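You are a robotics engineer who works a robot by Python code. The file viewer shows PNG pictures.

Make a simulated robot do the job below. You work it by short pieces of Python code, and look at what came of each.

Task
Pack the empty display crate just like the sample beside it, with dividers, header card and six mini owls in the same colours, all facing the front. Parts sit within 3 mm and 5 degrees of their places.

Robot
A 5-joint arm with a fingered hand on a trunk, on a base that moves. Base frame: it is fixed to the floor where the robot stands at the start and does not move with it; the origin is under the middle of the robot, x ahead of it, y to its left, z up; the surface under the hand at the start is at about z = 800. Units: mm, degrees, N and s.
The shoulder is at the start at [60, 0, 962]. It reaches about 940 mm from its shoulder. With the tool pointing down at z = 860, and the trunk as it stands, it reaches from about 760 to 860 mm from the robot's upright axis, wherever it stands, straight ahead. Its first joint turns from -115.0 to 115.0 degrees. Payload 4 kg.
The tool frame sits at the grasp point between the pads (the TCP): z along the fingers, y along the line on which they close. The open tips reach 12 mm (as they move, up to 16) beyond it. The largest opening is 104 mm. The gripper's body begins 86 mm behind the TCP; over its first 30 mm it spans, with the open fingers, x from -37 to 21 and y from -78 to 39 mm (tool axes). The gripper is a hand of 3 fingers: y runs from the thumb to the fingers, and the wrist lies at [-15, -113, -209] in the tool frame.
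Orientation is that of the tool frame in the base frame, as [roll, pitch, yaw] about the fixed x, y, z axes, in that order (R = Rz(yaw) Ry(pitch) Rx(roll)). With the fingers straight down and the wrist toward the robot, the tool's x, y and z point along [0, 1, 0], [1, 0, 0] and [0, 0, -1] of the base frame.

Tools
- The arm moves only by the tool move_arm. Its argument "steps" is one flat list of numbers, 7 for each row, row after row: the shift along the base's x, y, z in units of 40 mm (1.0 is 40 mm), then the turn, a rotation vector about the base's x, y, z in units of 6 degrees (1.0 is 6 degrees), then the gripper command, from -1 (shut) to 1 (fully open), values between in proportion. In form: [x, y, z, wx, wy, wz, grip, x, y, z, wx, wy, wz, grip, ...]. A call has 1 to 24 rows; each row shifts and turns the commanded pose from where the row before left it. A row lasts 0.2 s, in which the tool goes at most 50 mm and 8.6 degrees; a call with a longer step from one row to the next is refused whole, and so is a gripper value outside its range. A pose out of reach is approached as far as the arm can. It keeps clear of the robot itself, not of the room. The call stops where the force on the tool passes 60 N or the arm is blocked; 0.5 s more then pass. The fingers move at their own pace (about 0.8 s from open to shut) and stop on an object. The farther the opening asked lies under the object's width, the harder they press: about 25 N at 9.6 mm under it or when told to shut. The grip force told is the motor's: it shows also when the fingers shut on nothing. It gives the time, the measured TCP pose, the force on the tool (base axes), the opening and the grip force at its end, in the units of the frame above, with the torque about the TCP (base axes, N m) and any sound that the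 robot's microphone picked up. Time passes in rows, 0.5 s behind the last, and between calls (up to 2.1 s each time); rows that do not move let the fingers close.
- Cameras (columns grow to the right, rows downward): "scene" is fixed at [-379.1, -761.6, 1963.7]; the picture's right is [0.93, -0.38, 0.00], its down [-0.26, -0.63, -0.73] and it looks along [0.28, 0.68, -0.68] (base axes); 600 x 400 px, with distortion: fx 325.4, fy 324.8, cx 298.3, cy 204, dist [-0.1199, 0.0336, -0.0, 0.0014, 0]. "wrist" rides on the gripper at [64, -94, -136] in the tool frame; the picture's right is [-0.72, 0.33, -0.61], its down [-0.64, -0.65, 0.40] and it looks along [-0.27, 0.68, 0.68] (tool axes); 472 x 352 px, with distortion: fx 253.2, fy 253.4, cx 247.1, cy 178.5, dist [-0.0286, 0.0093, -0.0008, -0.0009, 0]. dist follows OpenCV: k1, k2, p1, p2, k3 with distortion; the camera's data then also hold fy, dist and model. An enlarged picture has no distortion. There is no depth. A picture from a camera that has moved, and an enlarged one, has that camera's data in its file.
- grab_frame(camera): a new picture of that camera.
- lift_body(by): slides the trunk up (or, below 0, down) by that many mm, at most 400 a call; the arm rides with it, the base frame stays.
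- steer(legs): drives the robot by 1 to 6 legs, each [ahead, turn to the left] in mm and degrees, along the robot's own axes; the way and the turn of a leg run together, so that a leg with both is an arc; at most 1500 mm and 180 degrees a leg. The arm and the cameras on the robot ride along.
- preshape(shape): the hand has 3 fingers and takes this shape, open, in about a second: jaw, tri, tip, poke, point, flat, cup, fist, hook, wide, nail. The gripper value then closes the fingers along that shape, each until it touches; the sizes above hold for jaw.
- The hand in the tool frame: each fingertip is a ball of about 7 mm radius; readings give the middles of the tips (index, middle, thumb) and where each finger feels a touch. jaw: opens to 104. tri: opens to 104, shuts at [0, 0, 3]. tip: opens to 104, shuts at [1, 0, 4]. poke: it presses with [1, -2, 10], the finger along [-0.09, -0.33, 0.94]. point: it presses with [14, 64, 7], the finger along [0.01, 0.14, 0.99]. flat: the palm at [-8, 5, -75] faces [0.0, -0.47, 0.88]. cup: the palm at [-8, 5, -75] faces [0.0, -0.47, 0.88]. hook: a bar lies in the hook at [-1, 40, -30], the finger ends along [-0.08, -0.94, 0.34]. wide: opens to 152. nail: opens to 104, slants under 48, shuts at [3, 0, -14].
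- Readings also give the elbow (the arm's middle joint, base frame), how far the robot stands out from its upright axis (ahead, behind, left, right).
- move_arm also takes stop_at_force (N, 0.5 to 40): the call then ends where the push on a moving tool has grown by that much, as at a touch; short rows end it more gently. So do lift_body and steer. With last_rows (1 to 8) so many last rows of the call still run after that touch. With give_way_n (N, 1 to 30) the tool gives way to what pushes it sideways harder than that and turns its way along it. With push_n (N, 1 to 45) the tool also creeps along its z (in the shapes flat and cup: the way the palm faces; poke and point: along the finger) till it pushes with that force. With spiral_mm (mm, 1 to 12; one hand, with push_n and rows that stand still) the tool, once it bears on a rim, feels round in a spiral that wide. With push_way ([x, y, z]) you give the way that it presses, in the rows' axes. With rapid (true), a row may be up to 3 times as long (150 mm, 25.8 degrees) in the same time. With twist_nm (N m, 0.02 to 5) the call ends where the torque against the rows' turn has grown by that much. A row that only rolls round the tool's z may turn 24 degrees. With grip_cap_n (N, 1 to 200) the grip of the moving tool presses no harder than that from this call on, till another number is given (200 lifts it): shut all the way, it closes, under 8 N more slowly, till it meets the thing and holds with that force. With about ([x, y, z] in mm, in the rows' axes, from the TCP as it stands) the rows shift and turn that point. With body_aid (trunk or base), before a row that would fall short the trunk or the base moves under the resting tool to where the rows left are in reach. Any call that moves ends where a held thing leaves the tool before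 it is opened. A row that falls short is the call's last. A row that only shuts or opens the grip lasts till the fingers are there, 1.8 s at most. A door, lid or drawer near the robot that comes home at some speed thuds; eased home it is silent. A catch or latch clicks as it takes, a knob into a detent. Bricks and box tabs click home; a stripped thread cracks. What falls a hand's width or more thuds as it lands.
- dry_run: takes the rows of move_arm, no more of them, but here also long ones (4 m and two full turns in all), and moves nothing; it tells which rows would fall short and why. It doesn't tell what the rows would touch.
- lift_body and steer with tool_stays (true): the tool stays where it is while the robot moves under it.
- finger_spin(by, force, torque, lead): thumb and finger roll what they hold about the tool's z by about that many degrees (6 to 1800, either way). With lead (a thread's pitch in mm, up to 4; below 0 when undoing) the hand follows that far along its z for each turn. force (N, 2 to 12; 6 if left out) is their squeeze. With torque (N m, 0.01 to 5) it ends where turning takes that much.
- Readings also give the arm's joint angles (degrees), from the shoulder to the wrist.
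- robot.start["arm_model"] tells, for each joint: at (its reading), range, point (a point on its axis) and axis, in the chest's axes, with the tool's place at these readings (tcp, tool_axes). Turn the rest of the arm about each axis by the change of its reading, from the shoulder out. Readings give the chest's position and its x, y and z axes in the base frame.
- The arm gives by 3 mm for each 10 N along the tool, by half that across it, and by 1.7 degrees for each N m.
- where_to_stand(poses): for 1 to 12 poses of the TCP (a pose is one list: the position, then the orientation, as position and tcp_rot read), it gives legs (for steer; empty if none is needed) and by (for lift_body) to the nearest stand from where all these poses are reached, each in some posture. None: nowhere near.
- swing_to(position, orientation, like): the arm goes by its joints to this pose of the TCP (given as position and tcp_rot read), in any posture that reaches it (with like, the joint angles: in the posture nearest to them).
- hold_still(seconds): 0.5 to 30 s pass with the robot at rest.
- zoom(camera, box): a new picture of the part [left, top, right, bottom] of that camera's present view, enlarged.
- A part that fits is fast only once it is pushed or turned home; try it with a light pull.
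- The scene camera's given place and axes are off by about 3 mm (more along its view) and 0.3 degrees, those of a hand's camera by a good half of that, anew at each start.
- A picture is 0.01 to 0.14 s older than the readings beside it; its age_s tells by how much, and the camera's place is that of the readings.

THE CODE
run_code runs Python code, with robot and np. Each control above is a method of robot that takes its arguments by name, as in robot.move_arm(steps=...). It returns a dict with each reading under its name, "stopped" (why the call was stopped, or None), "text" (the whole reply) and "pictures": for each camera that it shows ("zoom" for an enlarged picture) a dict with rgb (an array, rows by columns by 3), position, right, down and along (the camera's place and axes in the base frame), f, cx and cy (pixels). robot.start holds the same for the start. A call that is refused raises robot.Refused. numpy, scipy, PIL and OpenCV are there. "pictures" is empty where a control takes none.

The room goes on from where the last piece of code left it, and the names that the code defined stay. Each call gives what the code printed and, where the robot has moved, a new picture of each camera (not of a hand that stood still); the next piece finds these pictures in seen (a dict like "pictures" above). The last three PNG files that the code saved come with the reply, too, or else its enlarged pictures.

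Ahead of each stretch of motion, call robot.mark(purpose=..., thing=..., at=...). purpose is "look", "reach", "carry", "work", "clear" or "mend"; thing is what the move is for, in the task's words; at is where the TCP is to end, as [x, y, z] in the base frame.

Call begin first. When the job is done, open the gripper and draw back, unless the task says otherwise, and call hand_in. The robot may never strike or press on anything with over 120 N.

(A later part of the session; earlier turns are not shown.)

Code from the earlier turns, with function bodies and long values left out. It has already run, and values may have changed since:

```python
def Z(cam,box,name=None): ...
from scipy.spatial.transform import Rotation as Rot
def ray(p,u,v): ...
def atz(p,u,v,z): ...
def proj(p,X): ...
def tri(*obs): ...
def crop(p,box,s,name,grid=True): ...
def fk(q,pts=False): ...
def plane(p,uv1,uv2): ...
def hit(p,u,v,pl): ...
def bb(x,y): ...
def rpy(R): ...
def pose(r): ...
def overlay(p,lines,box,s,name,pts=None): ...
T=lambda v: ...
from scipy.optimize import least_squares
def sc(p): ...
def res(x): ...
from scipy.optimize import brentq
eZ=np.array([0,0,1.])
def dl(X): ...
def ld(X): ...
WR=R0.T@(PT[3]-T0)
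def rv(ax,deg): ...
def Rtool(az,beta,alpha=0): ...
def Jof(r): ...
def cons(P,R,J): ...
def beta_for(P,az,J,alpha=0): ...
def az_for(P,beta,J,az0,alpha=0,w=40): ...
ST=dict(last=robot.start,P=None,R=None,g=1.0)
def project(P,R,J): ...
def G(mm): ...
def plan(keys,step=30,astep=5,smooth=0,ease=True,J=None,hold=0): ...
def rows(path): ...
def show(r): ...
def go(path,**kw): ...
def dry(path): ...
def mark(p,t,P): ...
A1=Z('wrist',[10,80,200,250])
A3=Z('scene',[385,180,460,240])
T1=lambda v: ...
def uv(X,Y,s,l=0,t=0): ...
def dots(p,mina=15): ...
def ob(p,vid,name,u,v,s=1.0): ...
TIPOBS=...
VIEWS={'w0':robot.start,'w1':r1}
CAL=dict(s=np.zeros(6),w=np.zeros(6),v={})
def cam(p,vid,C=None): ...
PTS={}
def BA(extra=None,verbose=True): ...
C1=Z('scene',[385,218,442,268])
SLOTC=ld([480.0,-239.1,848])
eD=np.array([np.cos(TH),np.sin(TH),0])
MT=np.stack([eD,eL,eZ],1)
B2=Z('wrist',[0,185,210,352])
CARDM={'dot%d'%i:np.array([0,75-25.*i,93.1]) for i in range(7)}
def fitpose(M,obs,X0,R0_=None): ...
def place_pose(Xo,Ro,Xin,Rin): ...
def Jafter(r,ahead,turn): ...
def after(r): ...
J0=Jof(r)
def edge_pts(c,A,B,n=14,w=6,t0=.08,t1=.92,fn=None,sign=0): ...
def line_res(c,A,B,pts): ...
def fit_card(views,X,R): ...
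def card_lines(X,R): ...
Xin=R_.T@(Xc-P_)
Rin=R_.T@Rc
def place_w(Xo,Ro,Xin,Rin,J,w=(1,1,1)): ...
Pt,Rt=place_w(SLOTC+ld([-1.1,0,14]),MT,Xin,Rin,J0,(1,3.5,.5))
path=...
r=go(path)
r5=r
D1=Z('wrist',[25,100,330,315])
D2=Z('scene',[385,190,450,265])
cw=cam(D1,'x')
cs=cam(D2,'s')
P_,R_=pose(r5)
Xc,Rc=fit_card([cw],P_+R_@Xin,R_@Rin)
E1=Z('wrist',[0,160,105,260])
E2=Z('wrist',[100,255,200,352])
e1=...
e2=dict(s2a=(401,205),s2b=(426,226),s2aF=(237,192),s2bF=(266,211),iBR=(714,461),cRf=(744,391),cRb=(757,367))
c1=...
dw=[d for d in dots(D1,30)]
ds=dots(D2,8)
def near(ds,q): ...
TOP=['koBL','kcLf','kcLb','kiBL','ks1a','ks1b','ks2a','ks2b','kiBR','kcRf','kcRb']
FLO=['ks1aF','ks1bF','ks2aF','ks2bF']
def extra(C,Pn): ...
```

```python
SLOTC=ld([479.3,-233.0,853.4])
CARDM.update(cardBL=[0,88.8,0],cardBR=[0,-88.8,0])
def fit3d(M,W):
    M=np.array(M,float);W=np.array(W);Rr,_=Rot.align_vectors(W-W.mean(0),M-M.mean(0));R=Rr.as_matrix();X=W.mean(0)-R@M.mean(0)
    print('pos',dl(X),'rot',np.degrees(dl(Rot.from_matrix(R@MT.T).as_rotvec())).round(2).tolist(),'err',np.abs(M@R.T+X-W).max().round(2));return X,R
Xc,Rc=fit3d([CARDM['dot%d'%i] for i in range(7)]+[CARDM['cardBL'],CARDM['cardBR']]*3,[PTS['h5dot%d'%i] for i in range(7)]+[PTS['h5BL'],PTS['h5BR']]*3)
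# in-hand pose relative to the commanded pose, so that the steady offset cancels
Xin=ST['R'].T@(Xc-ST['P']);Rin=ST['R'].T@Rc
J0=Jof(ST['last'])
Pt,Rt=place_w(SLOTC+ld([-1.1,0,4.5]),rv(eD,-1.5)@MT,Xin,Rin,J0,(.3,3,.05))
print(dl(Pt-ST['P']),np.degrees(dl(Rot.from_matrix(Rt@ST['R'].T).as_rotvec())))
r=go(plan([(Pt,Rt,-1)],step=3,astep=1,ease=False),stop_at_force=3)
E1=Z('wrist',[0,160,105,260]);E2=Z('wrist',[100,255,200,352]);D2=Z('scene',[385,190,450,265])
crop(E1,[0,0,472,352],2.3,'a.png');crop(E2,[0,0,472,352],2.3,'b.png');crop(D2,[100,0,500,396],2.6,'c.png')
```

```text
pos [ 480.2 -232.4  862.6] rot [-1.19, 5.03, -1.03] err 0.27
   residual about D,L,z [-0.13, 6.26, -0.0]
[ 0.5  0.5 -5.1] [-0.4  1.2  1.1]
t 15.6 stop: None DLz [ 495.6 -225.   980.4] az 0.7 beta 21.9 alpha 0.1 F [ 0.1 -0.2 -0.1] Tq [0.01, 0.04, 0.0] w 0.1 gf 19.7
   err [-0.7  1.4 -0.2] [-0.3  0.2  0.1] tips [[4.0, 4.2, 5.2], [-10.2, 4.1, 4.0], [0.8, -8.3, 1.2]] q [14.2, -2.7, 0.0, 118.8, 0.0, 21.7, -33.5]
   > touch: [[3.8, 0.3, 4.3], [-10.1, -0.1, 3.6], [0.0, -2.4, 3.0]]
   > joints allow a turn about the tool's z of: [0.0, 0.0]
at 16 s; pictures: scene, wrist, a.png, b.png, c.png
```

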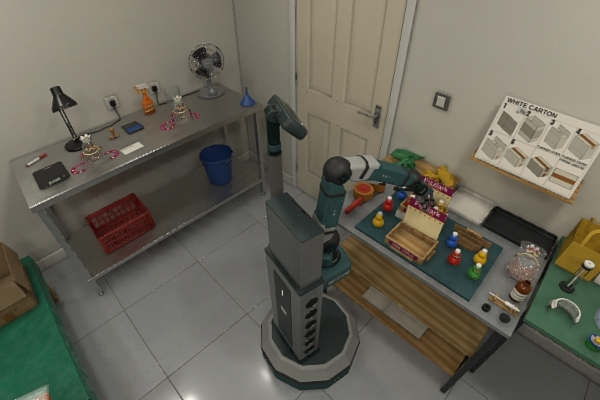

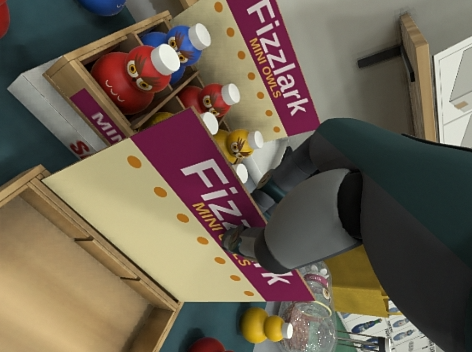

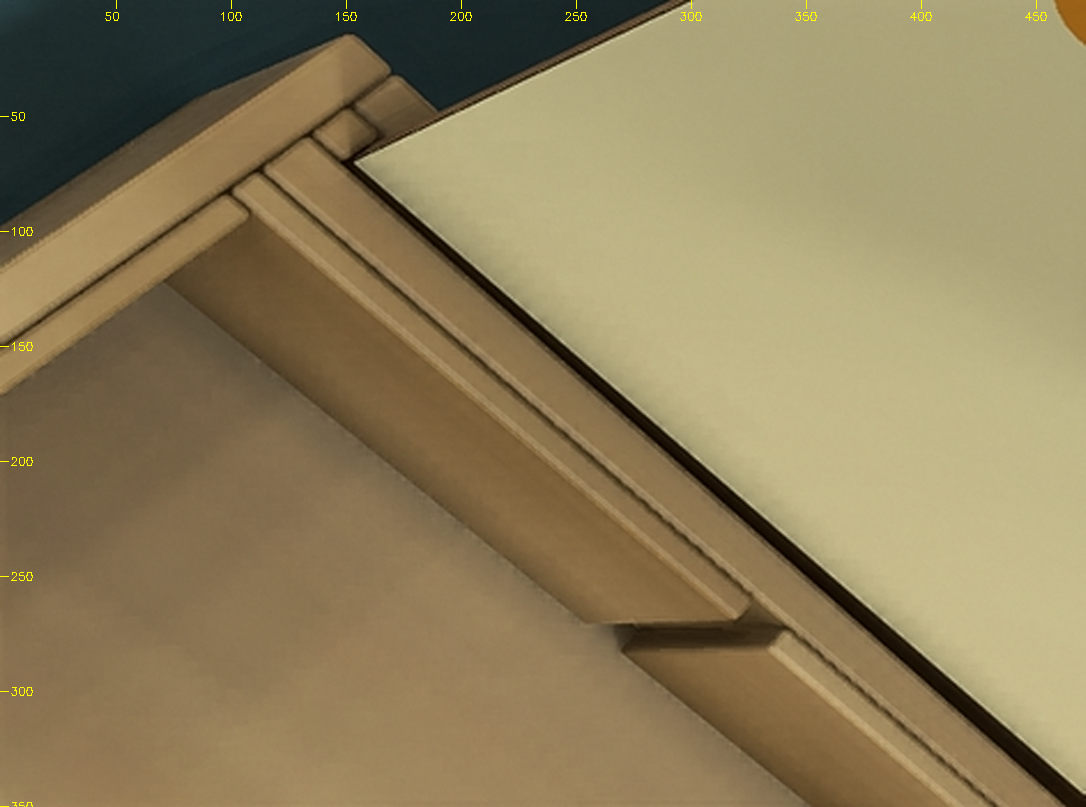

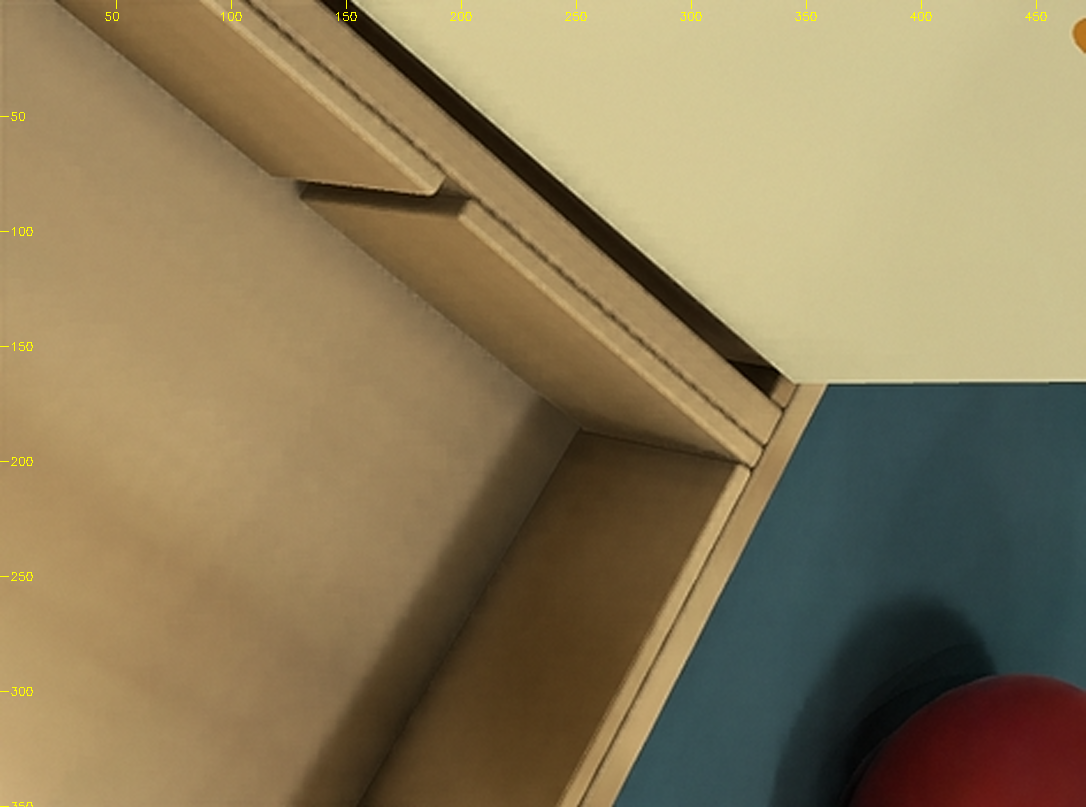

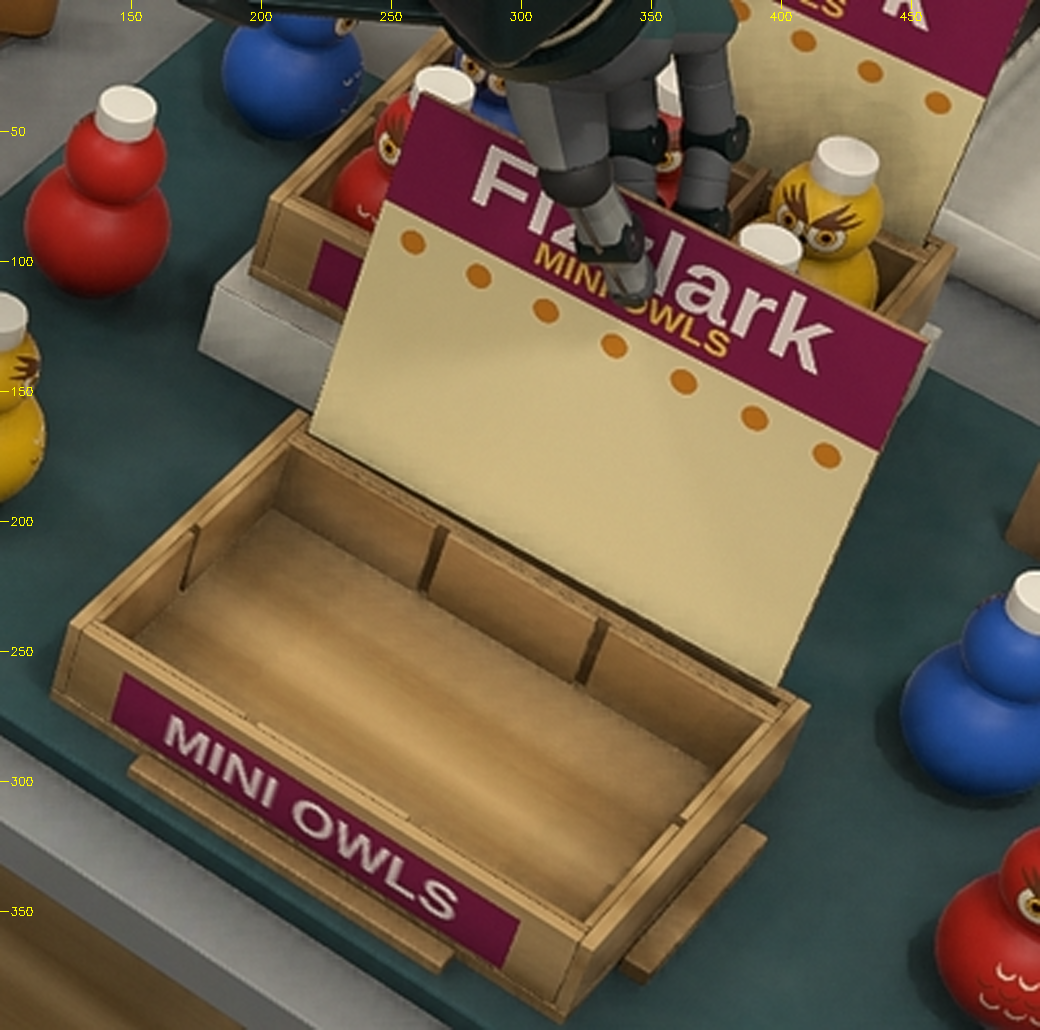

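```python
r6=r;VIEWS['w6']=r6
def refine_view(vid,obs):
    def f(x):
        CAL['v'][vid]=x
        return np.concatenate([(proj(cam(p,vid),X)[0]-[u,v])/s for p,X,u,v,s in obs]+[x[:3]/3,x[3:]/.8])
    s=least_squares(f,np.zeros(6));CAL['v'][vid]=s.x;print(vid,s.x,'rms',np.sqrt(np.mean(s.fun**2)).round(2))
e1=dict(oBL=(349,33),cLf=(346,160),cLb=(378,134),iBL=(249,215),s1a=(738,621),s1b=(769,650),s1aF=(586,623),s1bF=(621,650))
e2=dict(s2a=(435,194),s2b=(459,215),s2aF=(272,175),s2bF=(301,196),iBR=(739,464),cRf=(770,395))
refine_view('w6',[(E1,PTS['k'+n],*uv(*q,2.3),1.5) for n,q in e1.items()]+[(E2,PTS['k'+n],*uv(*q,2.3),1.5) for n,q in e2.items()])
def camT(c): return np.array(c['position']),np.stack([c['right'],c['down'],c['along']],1)
o5,B5=camT(cam(D1,'w5'));o6,B6=camT(cam(E1,'w6'))
for n in ('h5BL','h5BR'): print(n,dl(B6@np.linalg.inv(B5)@(PTS[n]-o5)+o6))
print(tri((cam(E1,'w6'),*uv(354,160,2.3)),(cam(D2,'s'),*uv(309,433,2.6,100)))[0]@MT,tri((cam(E2,'w6'),*uv(794,383,2.3)),(cam(D2,'s'),*uv(778,686,2.6,100)))[0]@MT)
```

```text
w6 [-2.2 -1.1 -1.  -0.  -0.8  0.3] rms 0.46
h5BL [ 477.7 -143.4  854.5]
h5BR [ 478.7 -321.   859.6]
[ 478.2 -143.6  852.9] [ 479.  -320.9  859.6]
at 16 s; pictures: none, as the robot has not moved
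```

```python
Pc=ST['P'].copy();Rc_=rv(eZ,-.25)@ST['R']
mark('work','header card',Pc+ld([-10,0,-36]))
r=go(plan([(Pc+ld([0,-.8,-2]),Rc_,-1),(Pc+ld([0,-.8,-11]),Rc_,-1)],step=2.5,ease=False),stop_at_force=4)
E1=Z('wrist',[0,140,120,260]);E2=Z('wrist',[100,255,220,352]);D2=Z('scene',[385,190,450,265])
crop(E1,[0,0,472,352],1.6,'a.png');crop(E2,[0,0,472,352],1.6,'b.png');crop(D2,[100,0,500,396],2,'c.png')
```

```text
t 17.1 stop: None DLz [ 495.6 -226.4  971.5] az 0.6 beta 21.7 alpha 0.1 F [ 0.3  0.6 -0.4] Tq [-0.03, -0.03, -0.04] w 0.1 gf 19.4
   err [-0.7  0.8  1.9] [-0.1  0.2  0.1] tips [[4.7, 3.1, 4.0], [-10.2, 4.1, 4.0], [0.8, -8.3, 1.2]] q [14.3, -2.1, 0.0, 119.9, 0.0, 20.0, -33.3]
   > touch: [[4.7, -0.9, 4.2], [-9.6, 0.4, 3.3], [-0.2, -3.0, 2.7]]
   > joints allow a turn about the tool's z of: [0.0, 0.0]
at 17 s; pictures: scene, wrist, a.png, b.png, c.png
```

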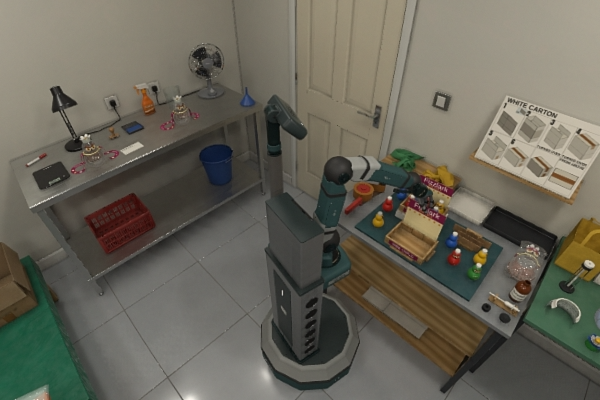

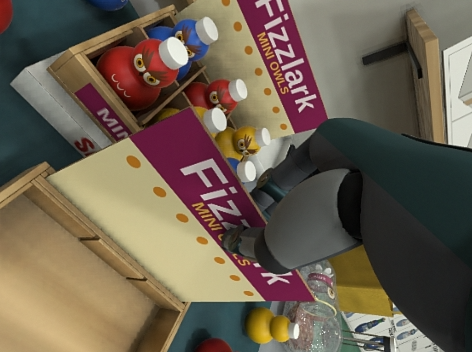

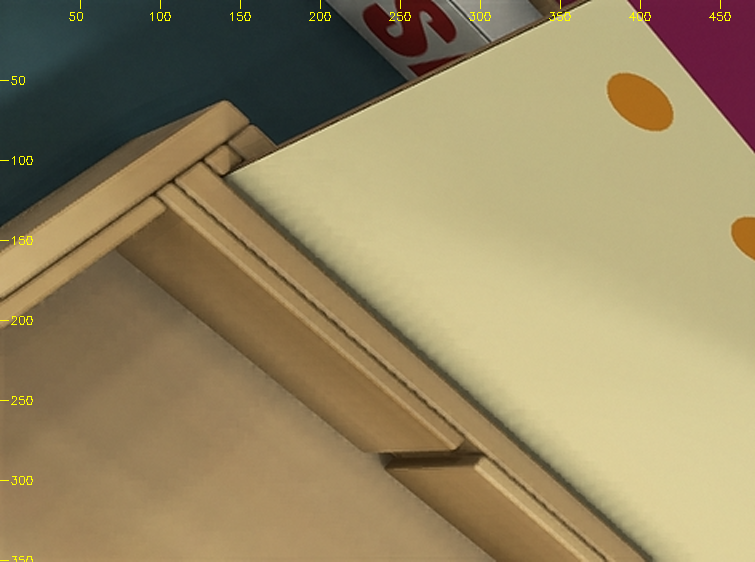

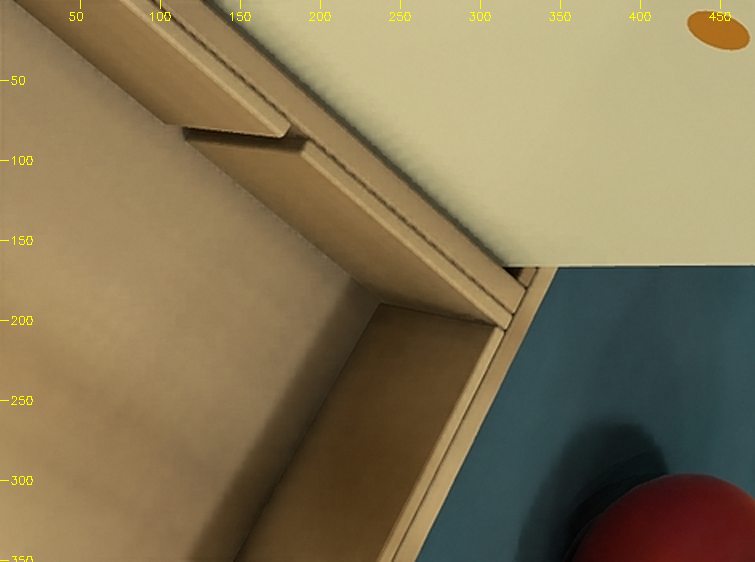

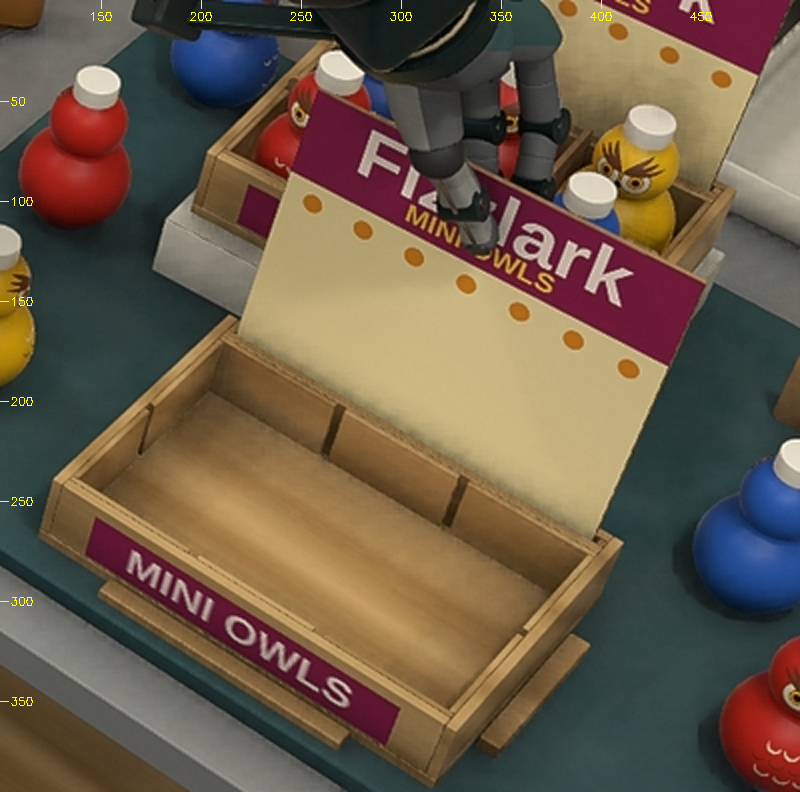

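```python
Pc=ST['P'].copy();Rc_=ST['R'].copy();J0=Jof(ST['last'])
def yawfix(P,R,J):
    a_=brentq(lambda a_:cons(P,rv(eZ,a_)@R,J),-25,25);return rv(eZ,a_)@R
def kp(dD,dz,roll):
    Rr=rv(eD,roll);P=SLOTC+Rr@(Pc+ld([dD,0,dz])-SLOTC);return P,yawfix(P,Rr@Rc_,J0),-1
keys=[kp(-2,-5,.2),kp(-9,-13,.9),kp(-12.5,-20,1.4),kp(-13.5,-32,1.5)]
for k in keys: print(dl(k[0]),np.degrees(dl(Rot.from_matrix(k[1]@Rc_.T).as_rotvec())))
r=go(plan(keys,step=3.5,ease=False),stop_at_force=5)
D2=Z('scene',[385,190,450,265]);crop(D2,[100,0,500,396],2,'c.png')
```

```text
[ 494.3 -227.6  964.6] [ 0.2 -0.  -0.4]
[ 487.3 -228.8  956.7] [ 0.9 -0.  -1.6]
[ 483.8 -229.6  949.7] [ 1.4 -0.  -2.5]
[ 482.8 -229.4  937.7] [ 1.5 -0.  -2.6]
t 20.0 stop: stopped in row 11: the force on the tool changed by as much as was asked; the commanded pose now lies on the row's line, as far along as the tool got DLz [ 481.8 -228.8  945.6] az -1.9 beta 20.2 alpha 0.0 F [-0.4 -1.6  1.7] Tq [0.01, -0.11, -0.01] w 0.1 gf 19.8
   err [-1.   0.6  7.9] [-0.1  0.3  0.3] tips [[5.4, 2.2, 4.3], [-10.2, 4.1, 4.0], [0.8, -8.3, 1.2]] q [15.4, -1.6, 0.0, 123.4, 0.0, 16.6, -31.4]
   > touch: [[6.0, -0.2, 3.9], [-10.5, 0.4, 4.4], [0.7, -2.7, 1.9]]
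   > joints allow a turn about the tool's z of: [0.0, 0.0]
   > stopped in row 11: the force on the tool changed by as much as was asked; the commanded pose now lies on the row's line, as far along as the tool got
at 20 s; pictures: scene, wrist, c.png
```

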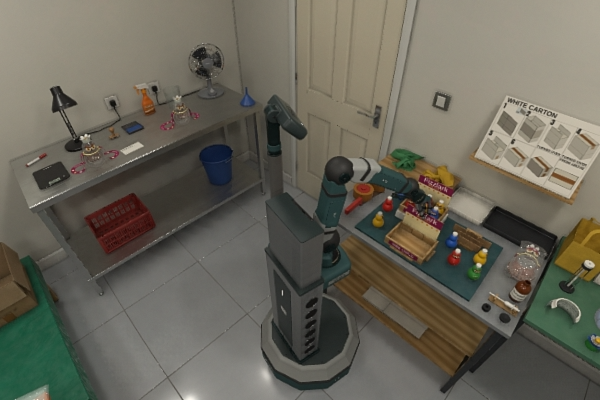

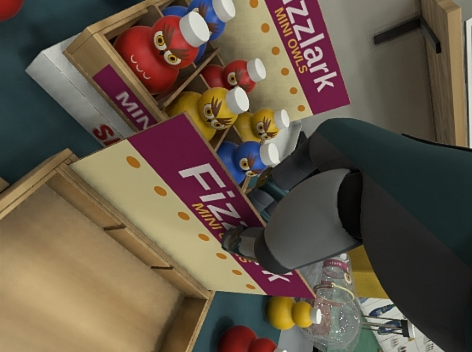

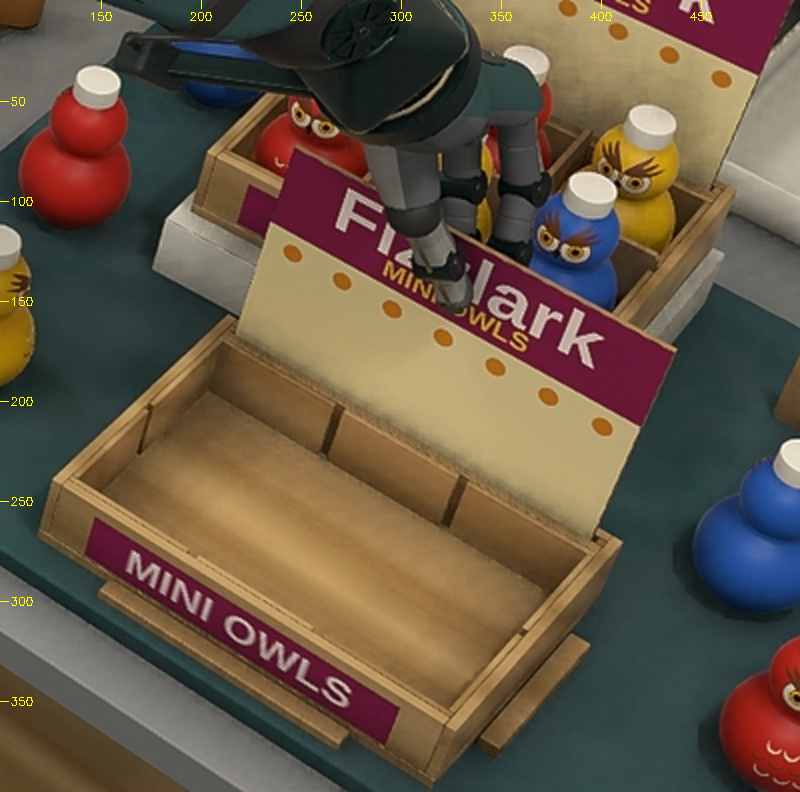

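```python
r7=r;VIEWS['w7']=r7
D1=Z('wrist',[25,100,330,315]);cw=cam(D1,'w7');cs=cam(D2,'s')
X0=ld([479,-233,821]);ds=dots(D1,30);dsn=dots(D2,8)
Wp=[tri((cw,*near(ds,proj(cw,X0+MT@CARDM['dot%d'%i])[0])[:2]),(cs,*near(dsn,proj(cs,X0+MT@CARDM['dot%d'%i])[0])[:2]))[0] for i in range(7)]
print([dl(w) for w in Wp])
F1=Z('wrist',[60,0,300,180]);crop(F1,[0,0,472,352],2.3,'a.png')
F2=Z('wrist',[0,140,230,352]);crop(F2,[0,0,472,352],2.3,'b.png')
```

```text
[array([ 478.7, -156.7,  913.8]), array([ 478.6, -181.7,  913.9]), array([ 478.5, -206.5,  914.3]), array([ 478.4, -231.4,  914.3]), array([ 478.4, -256.4,  914.4]), array([ 478.5, -281.5,  914.3]), array([ 478.6, -306.3,  914.2])]
at 20 s; pictures: a.png, b.png
```

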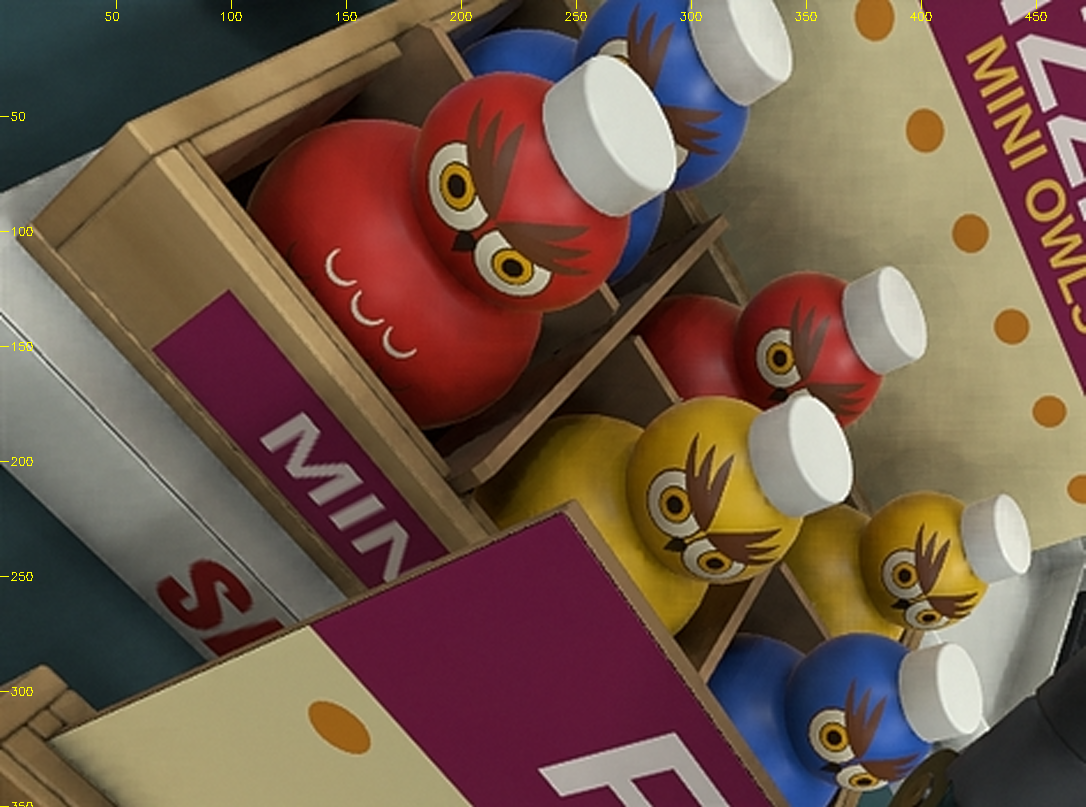

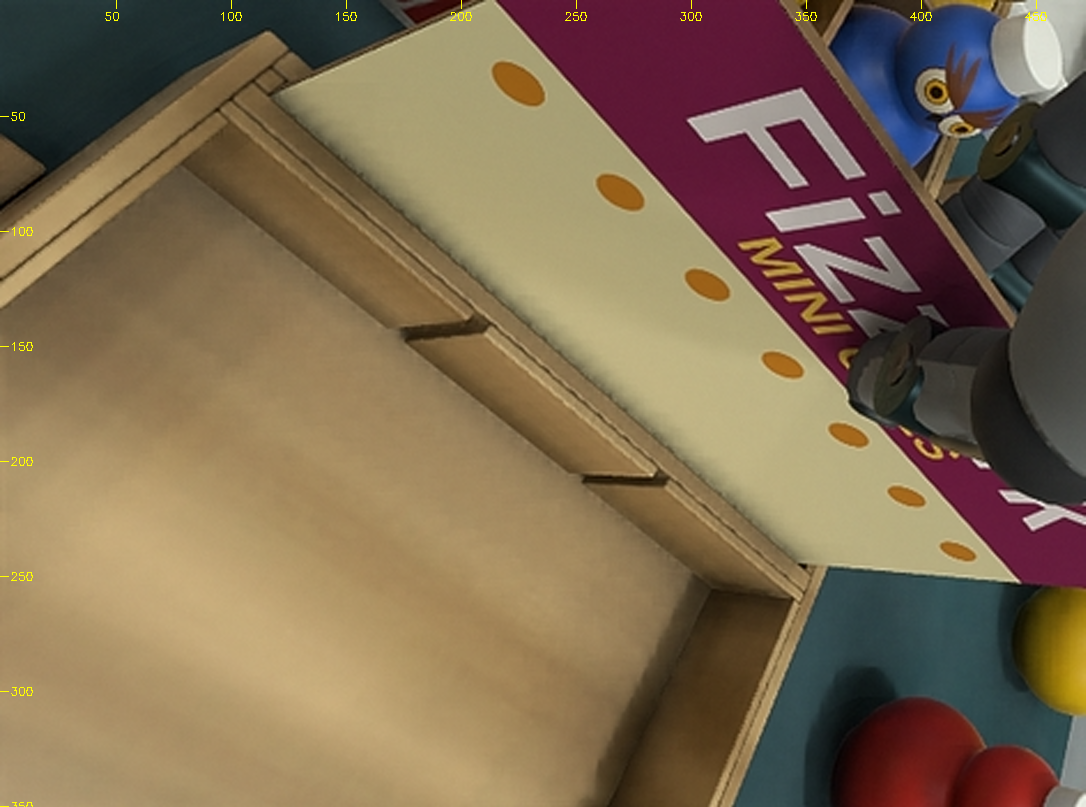

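```python
Hs=Z('scene',[410,180,445,215]);Hw=Z('wrist',[200,130,380,300])
P_,R_=pose(r7);T7=lambda v:(R_@np.array(v,float).T).T+P_
overlay(cam(Hs,'s'),[],[100,0,500,396],2.4,'a.png',[T7(f) for f in r7['fingertips']])
overlay(cam(Hw,'w7'),[],[0,0,472,352],2.3,'b.png',[T7(f) for f in r7['fingertips']])
```

```text
at 20 s; pictures: a.png, b.png
```

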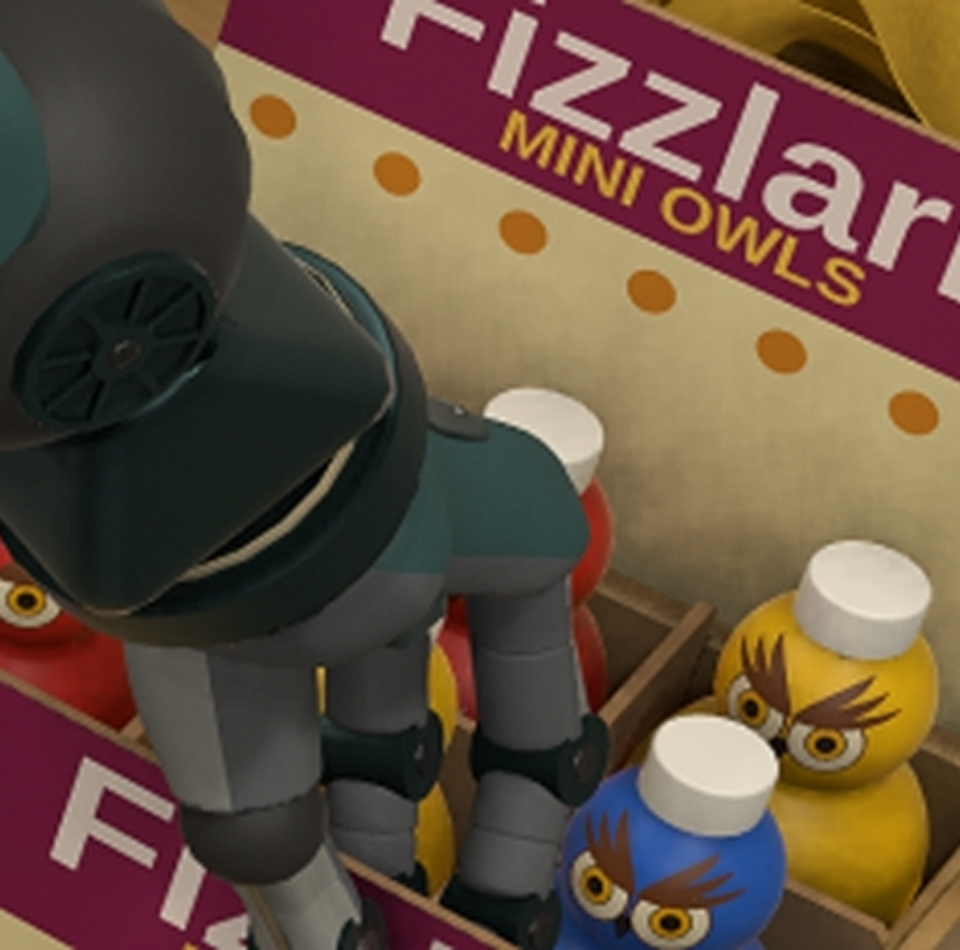

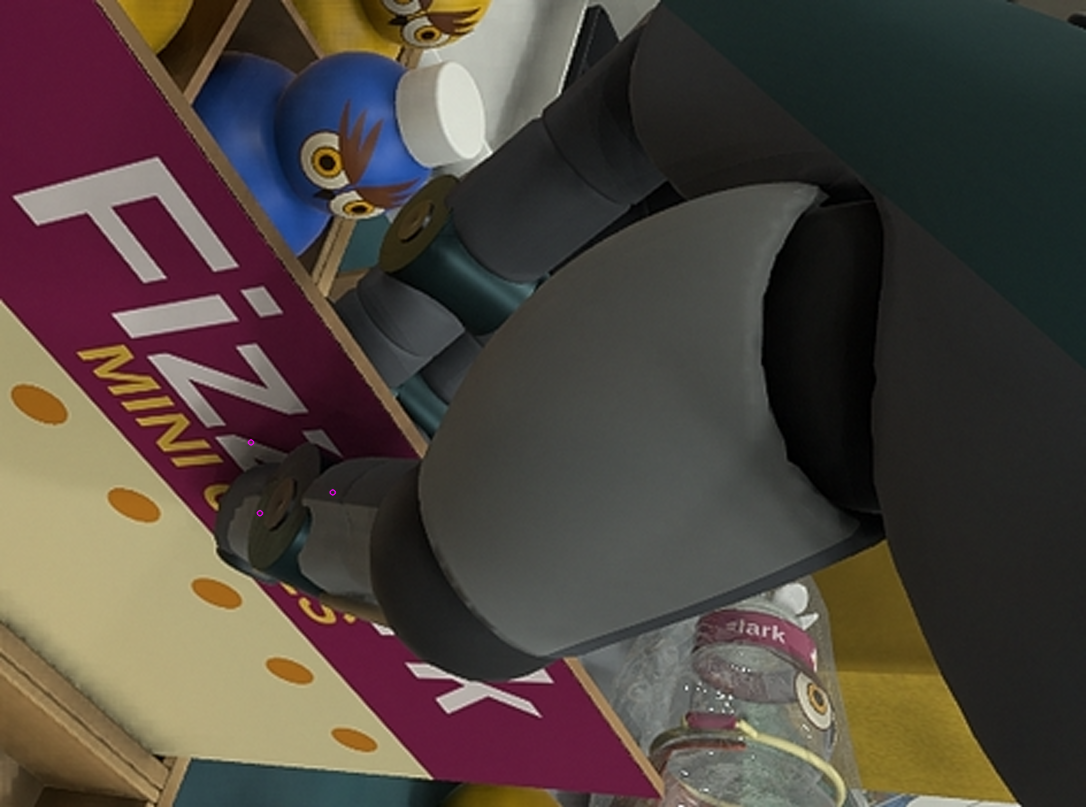

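```python
cs=cam(Hs,'s');cw=cam(Hw,'w7')
def joint(qw,qs,h):
    a_=dict(cw);a_['position']=cw['position']-h*R_[:,0];b_=dict(cs);b_['position']=cs['position']+h*R_[:,0]
    X,e=tri((a_,*uv(*qw,2.3)),(b_,*uv(*qs,2.4,100)));return R_.T@(X-P_),e
print('thumb IP',joint((283,505),(372,935),8));print('index PIP',joint((420,222),(423,757),8));print('thumb MCP',joint((475,572),(254,822),0))
for nm,q in (('mid PIP',(535,765)),('mid DIP',(500,920)),('mid MCP',(515,545))):
    print(nm,[R_.T@(hit(cs,*uv(*q,2.4,100),(P_+x_*R_[:,0],R_[:,0]))-P_) for x_ in (-13,-16,-19)])
```

```text
thumb IP (array([ -1. , -16.6, -21. ]), [2.4, 2.4])
index PIP (array([  6.5,  17. , -37.1]), [0.02, 0.02])
thumb MCP (array([  0.2, -30.4, -50. ]), [0.12, 0.12])
mid PIP [array([-13. ,  31.3, -30.7]), array([-16. ,  26.3, -34.2]), array([-19. ,  21.3, -37.7])]
mid DIP [array([-13. ,  17.9,  -7.7]), array([-16. ,  12.9, -11.3]), array([-19. ,   8. , -14.9])]
mid MCP [array([-13. ,  29.4, -74. ]), array([-16. ,  24.4, -77.4]), array([-19. ,  19.4, -80.7])]
at 20 s; pictures: none, as the robot has not moved
```

```python
J0=Jof(ST['last'])
LG=ld([651.0,-428.4,844.0]);LP=ld([408.2,-233.0,851])
for al in (0,3,7):
    print(al,'pick',round(beta_for(LG,0,J0,al),1),'place',round(beta_for(LP,0,J0,al),1))
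for be in (26,28,30): print(be,round(az_for(LG,be,J0,0,2),1),[round(az_for(LP,be,J0,0,al),1) for al in (0,3,7)])
Rg=Rtool(az_for(LG,28,J0,0,2),28,2)
print('camera',dl(LG+Rg@[64,-94,-136]),'wrist',dl(LG+Rg@WR),'thumb mcp',dl(LG+Rg@[0,-33,-50]))
cF=cam(F1,'w7');c3=cam(A3,'s')
for n,qw,qs in (('FL',(622,124),(396,238)),('FM',(817,450),(564,320)),('FR',(957,690),(739,406)),('BM',(900,315),(648,231)),('BR',(1010,534),(821,313))):
    X,e=tri((cF,*uv(*qw,2.3)),(c3,*uv(*qs,2.2,50)));print(n,dl(X),e)
```

```text
0 pick 30.6 place 26.7
3 pick 32.5 place 28.4
7 pick 34.9 place 30.6
26 -5.2 [-0.7, -2.3, -4.2]
28 -3.3 [1.3, -0.4, -2.3]
30 -1.6 [3.1, 1.4, -0.5]
camera [ 561.  -302.6  930.7] wrist [ 536.  -336.7 1031.8] thumb mcp [ 617.9 -403.   887. ]
FL [ 576.4 -116.3  940.2] [0.32, 0.32]
FM [ 578.1 -177.9  941.3] [0.4, 0.4]
FR [ 580.3 -239.4  941.4] [0.34, 0.34]
BM [ 638.  -175.5  942.1] [0.31, 0.31]
BR [ 641.6 -236.5  941.6] [0.45, 0.45]
at 20 s; pictures: none, as the robot has not moved
```

```python
Pc=ST['P'].copy();Rc_=ST['R'].copy()
Rg=Rtool(az_for(LG,29,J0,0,2),29,2);LG=ld([652.0,-428.9,844.5])
mark('clear','header card',Pc+[0,0,50])
p1=[(Pc,Rc_,G(16))]*2
ST['g']=G(16)
p2=plan([(Pc+[0,0,40],Rc_,G(16)),(ld([500,-270,1005]),Rc_,G(16)),(ld([600,-410,975]),Rg,G(16)),(LG+ld([-3,0,65]),Rg,G(16)),(LG+ld([0,0,45]),Rg,G(16)),(LG+[0,0,26],Rg,G(16))],step=28,smooth=.6)
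for p in p2: print(dl(p[0]),dl(p[0]+p[1]@[64,-94,-136]))
r=go(p1+p2[:3])
mark('reach','long divider',LG)
r=go(p2[3:])
```

```text
[ 481.8 -228.8  959.4] [ 391.3 -118.8 1064.9]
[ 483.9 -233.6  983.6] [ 393.9 -123.  1089. ]
[ 492.6 -253.3  997.1] [ 404.5 -140.5 1101.8]
[ 504.8 -276.1 1002.7] [ 418.2 -161.  1106. ]
[ 520.2 -298.3  998.9] [ 433.2 -180.9 1099.2]
[ 536.1 -320.5  994.2] [ 448.5 -200.8 1091.4]
[ 551.9 -342.6  989.4] [ 463.8 -220.9 1083.5]
[ 567.7 -364.8  984.7] [ 479.  -241.  1075.5]
[ 583.5 -386.9  979.9] [ 494.2 -261.3 1067.5]
[ 599.4 -406.6  972.6] [ 509.2 -279.4 1056.9]
[ 615.5 -416.   954.3] [ 525.  -288.9 1038.6]
[ 631.6 -422.2  932.8] [ 540.6 -295.6 1017.2]
[ 646.  -427.5  910.4] [ 554.5 -301.4  994.9]
[ 651.7 -428.9  884.3] [ 560.  -303.   968.9]
[ 652.  -428.9  870.5] [ 560.2 -303.   955.1]
t 22.1 stop: None DLz [ 495.8 -252.6  993.3] az -2.9 beta 20.7 alpha -0.2 F [-0.  -0.6 -0.1] Tq [0.01, -0.03, 0.0] w 16.9 gf 0.1
   err [ 3.2  0.7 -3.8] [ 0.3 -0.2 -0.2] tips [[6.4, 14.9, 3.6], [-10.5, 14.7, 4.5], [-0.3, -15.5, 3.4]] q [17.1, -0.9, 0.0, 114.4, 0.0, 25.1, -32.3]
   > joints allow a turn about the tool's z of: [0.0, 0.0]
t 25.0 stop: None DLz [ 654.1 -429.3  868.8] az -2.8 beta 28.6 alpha 2.3 F [ 0.4 -1.3  0. ] Tq [0.0, 0.0, -0.01] w 16.9 gf 0.0
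   err [ 2.1 -0.4 -1.7] [ 0.4 -0.3 -0.4] tips [[6.4, 14.9, 3.6], [-10.5, 14.7, 4.5], [-0.3, -15.5, 3.4]] q [23.0, 40.8, 0.0, 78.4, 0.0, 13.4, -40.6]
   > joints allow a turn about the tool's z of: [0.0, 0.0]
at 25 s; pictures: scene, wrist
```

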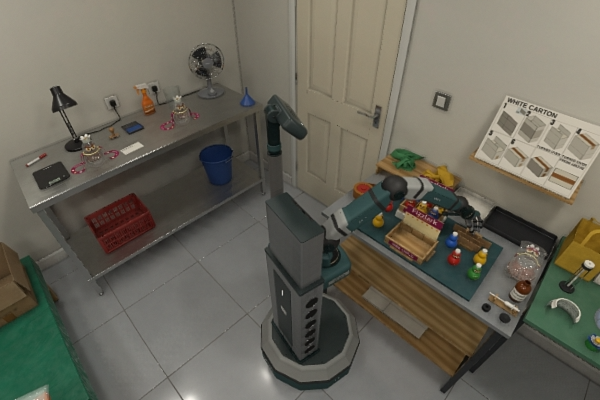

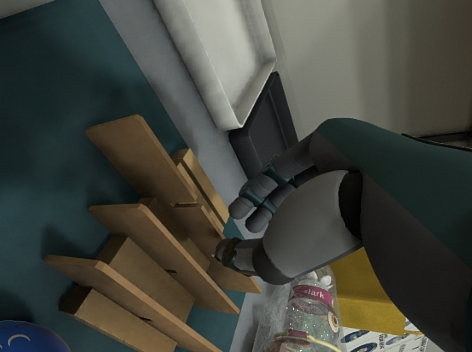

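```python
r8=r;VIEWS['w8']=r8
G1=Z('wrist',[70,100,280,300]);G2=Z('wrist',[35,190,270,352])
crop(G1,[0,0,472,352],2.3,'a.png');crop(G2,[0,0,472,352],2.3,'b.png')
G3=Z('scene',[440,200,500,260]);crop(G3,[100,0,500,396],2.4,'c.png')
```

```text
at 25 s; pictures: a.png, b.png, c.png
```

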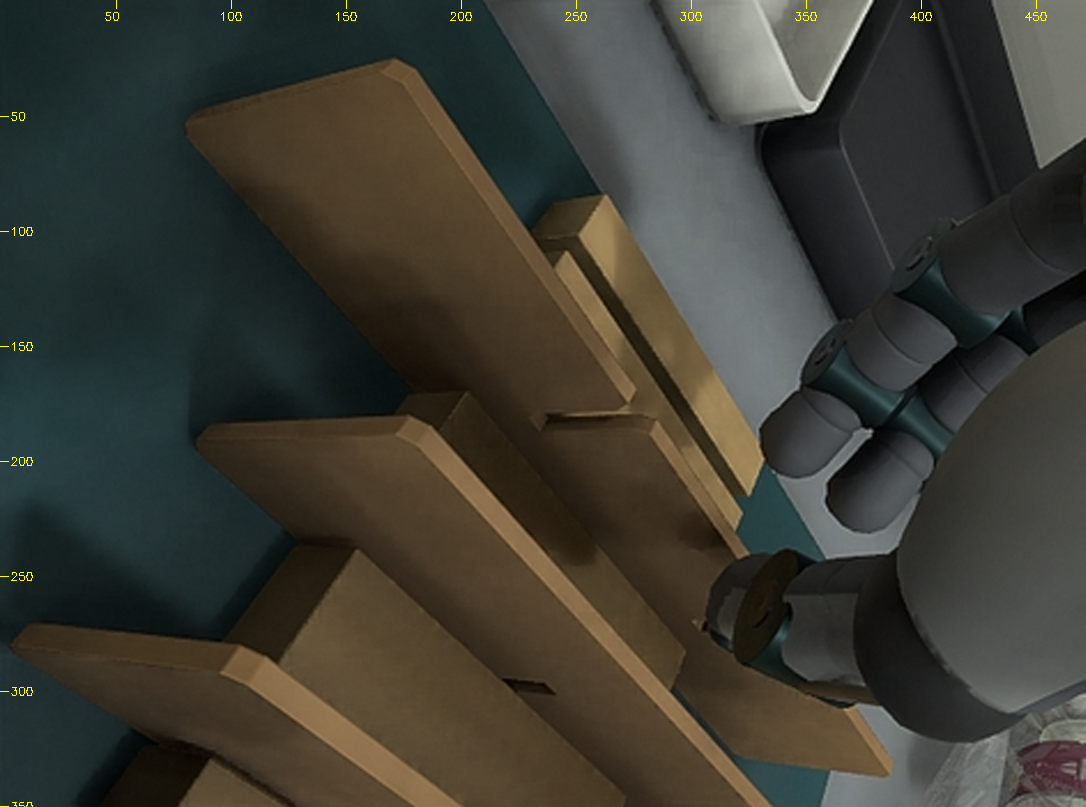

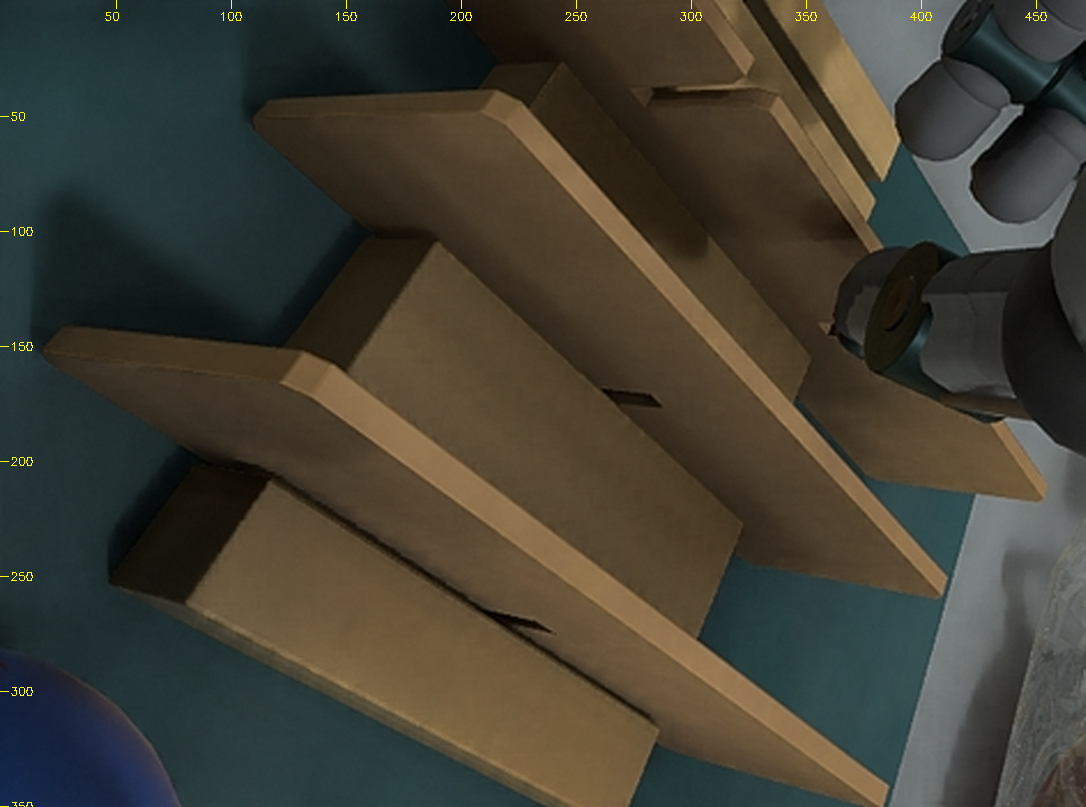

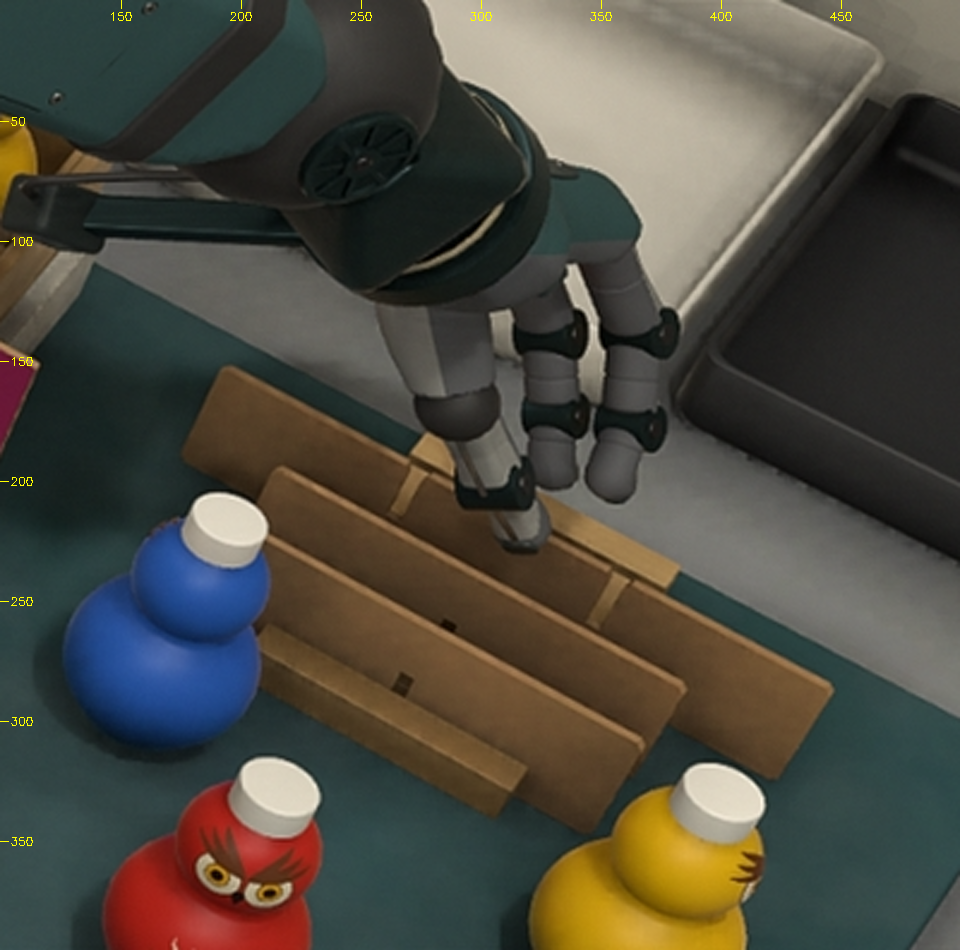

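```python
for n,q in dict(barBL=(271,478),barBR=(658,727),bar2BL=(438,241),bar2BR=(743,524),bar3BL=(563,63),bar3BR=(810,358)).items(): ob(G2,'w8',n,*uv(*q,2.3),1)
ob(G1,'w8','bar4BL',*uv(568,251,2.3),1)
ob(A1,'w1','bar2BL',*uv(333,409,2.3));ob(A1,'w1','bar2BR',*uv(612,608,2.3));ob(B2,'w2','bar2BL',*uv(196,511,2.3));ob(B2,'w2','bar2BR',*uv(617,707,2.3))
ob(G1,'w8','LtopL',*uv(401,84,2.3));ob(B2,'w2','LtopL',*uv(97,89,2.3));ob(G1,'w8','LtopR',*uv(886,772,2.3));ob(B2,'w2','LtopR',*uv(972,652,2.3))
ob(G2,'w8','MtopL',*uv(505,124,2.3));ob(B2,'w2','MtopL',*uv(120,453,2.3));ob(G2,'w8','MtopR',*uv(938,594,2.3));ob(B2,'w2','MtopR',*uv(798,774,2.3))
ob(G2,'w8','FtopL',*uv(312,396,2.3));ob(A1,'w1','FtopL',*uv(196,432,2.3))
for q in [(530,500)]: pass
P_,R_=pose(r8)
TIPOBS+=[(G3,'s','w8',P_+R_@r8['fingertips'][0],*uv(552,466,2.4,100),2),(G3,'s','w8',P_+R_@r8['fingertips'][1],*uv(611,478,2.4,100),2)]
BA(extra,False);print(CAL['v'])
for n in PTS:
    if n.startswith(('bar','Ltop','Mtop','Ftop','kc','ki','ks1a')): print(n,dl(PTS[n]))
cg=cam(G1,'w8');cg2=cam(G2,'w8');Dl=dl(PTS['LtopL'])[0]
pl=(PTS['LtopL'],np.cross(PTS['LtopL']-PTS['LtopR'],eZ))
for n,q in dict(TLend=(380,72),BLend=(190,122),BLbot=(188,134),n1top=(622,396),n1cham=(624,403),n1bot=(532,417),n1bot2=(541,429),n1r=(648,430),BR=(737,756),TRend=(880,776)).items(): print(n,dl(hit(cg,*uv(*q,2.3),pl)))
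pl=(PTS['MtopL'],np.cross(PTS['MtopL']-PTS['MtopR'],eZ))
for n,q in dict(TLend=(480,110),BLend=(256,115),BLbot=(254,125),notchTL=(652,394),notchTR=(662,407),BR=(745,565),TRend=(932,597)).items(): print('mid',n,dl(hit(cg2,*uv(*q,2.3),pl)))
```

```text
cost 22.0 n 387
scene [ 7.5 -0.9 -2.   1.6 -0.3  2.7] wrist [-0.   2.1  0.6 -1.2 -0.7  0.6]
{'w0': array([ 0.5, -1.8, -0.4,  0.1, -0. ,  0.2]), 'w1': array([-0.8, -0.5, -1. , -0. , -0. ,  0.3]), 'w2': array([-0.1,  0.3,  1.5, -0.3, -0.3, -0.3]), 'w5': array([-0.5, -0.5, -0.5,  0.1, -0.3, -0.1]), 'w8': array([-0.7, -0.1, -0.6,  0.1,  0.8, -0.1])}
barBL [ 587.6 -387.5  826.8]
barBR [ 587.7 -466.8  826.9]
barFR [ 575.6 -467.2  826.9]
bar3BL [ 647.5 -387.7  826.8]
bar3BR [ 647.6 -467.5  826.8]
bar4BL [ 682.4 -387.6  826.9]
bar4BR [ 682.5 -467.4  826.9]
kcLb [ 480.9 -142.9  853.5]
kcLf [ 477.6 -142.9  853.5]
kcRb [ 480.8 -323.2  853.5]
kcRf [ 477.4 -323.1  853.4]
kiBL [ 468.7 -142.2  853.4]
kiBR [ 468.6 -324.   853.4]
ks1a [ 469.5 -200.1  853.5]
ks1aF [ 469.5 -199.9  820.9]
FtopL [ 588.2 -366.3  856. ]
LtopL [ 649.2 -336.4  853.9]
LtopR [ 649.1 -519.4  853.9]
MtopL [ 618.4 -366.5  855.2]
MtopR [ 618.7 -488.6  854.1]
bar2BL [ 617.7 -387.8  826.6]
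bar2BR [ 617.6 -467.5  826.8]
TLend [ 649.2 -334.5  852.1]
BLend [ 649.2 -334.6  815. ]
BLbot [ 649.2 -336.2  812.8]
n1top [ 649.2 -392.   854.1]
n1cham [ 649.2 -393.6  853.6]
n1bot [ 649.2 -396.   833.4]
n1bot2 [ 649.2 -399.   833.3]
n1r [ 649.2 -400.   854.5]
BR [ 649.1 -521.6  813. ]
TRend [ 649.1 -521.8  851.5]
mid TLend [ 618.4 -364.6  853.3]
mid BLend [ 618.4 -364.2  816.9]
mid BLbot [ 618.4 -366.   814.5]
mid notchTL [ 618.6 -425.5  835. ]
mid notchTR [ 618.6 -429.3  834.3]
mid BR [ 618.7 -492.   812.2]
mid TRend [ 618.7 -490.6  852.1]
at 25 s; pictures: none, as the robot has not moved
```

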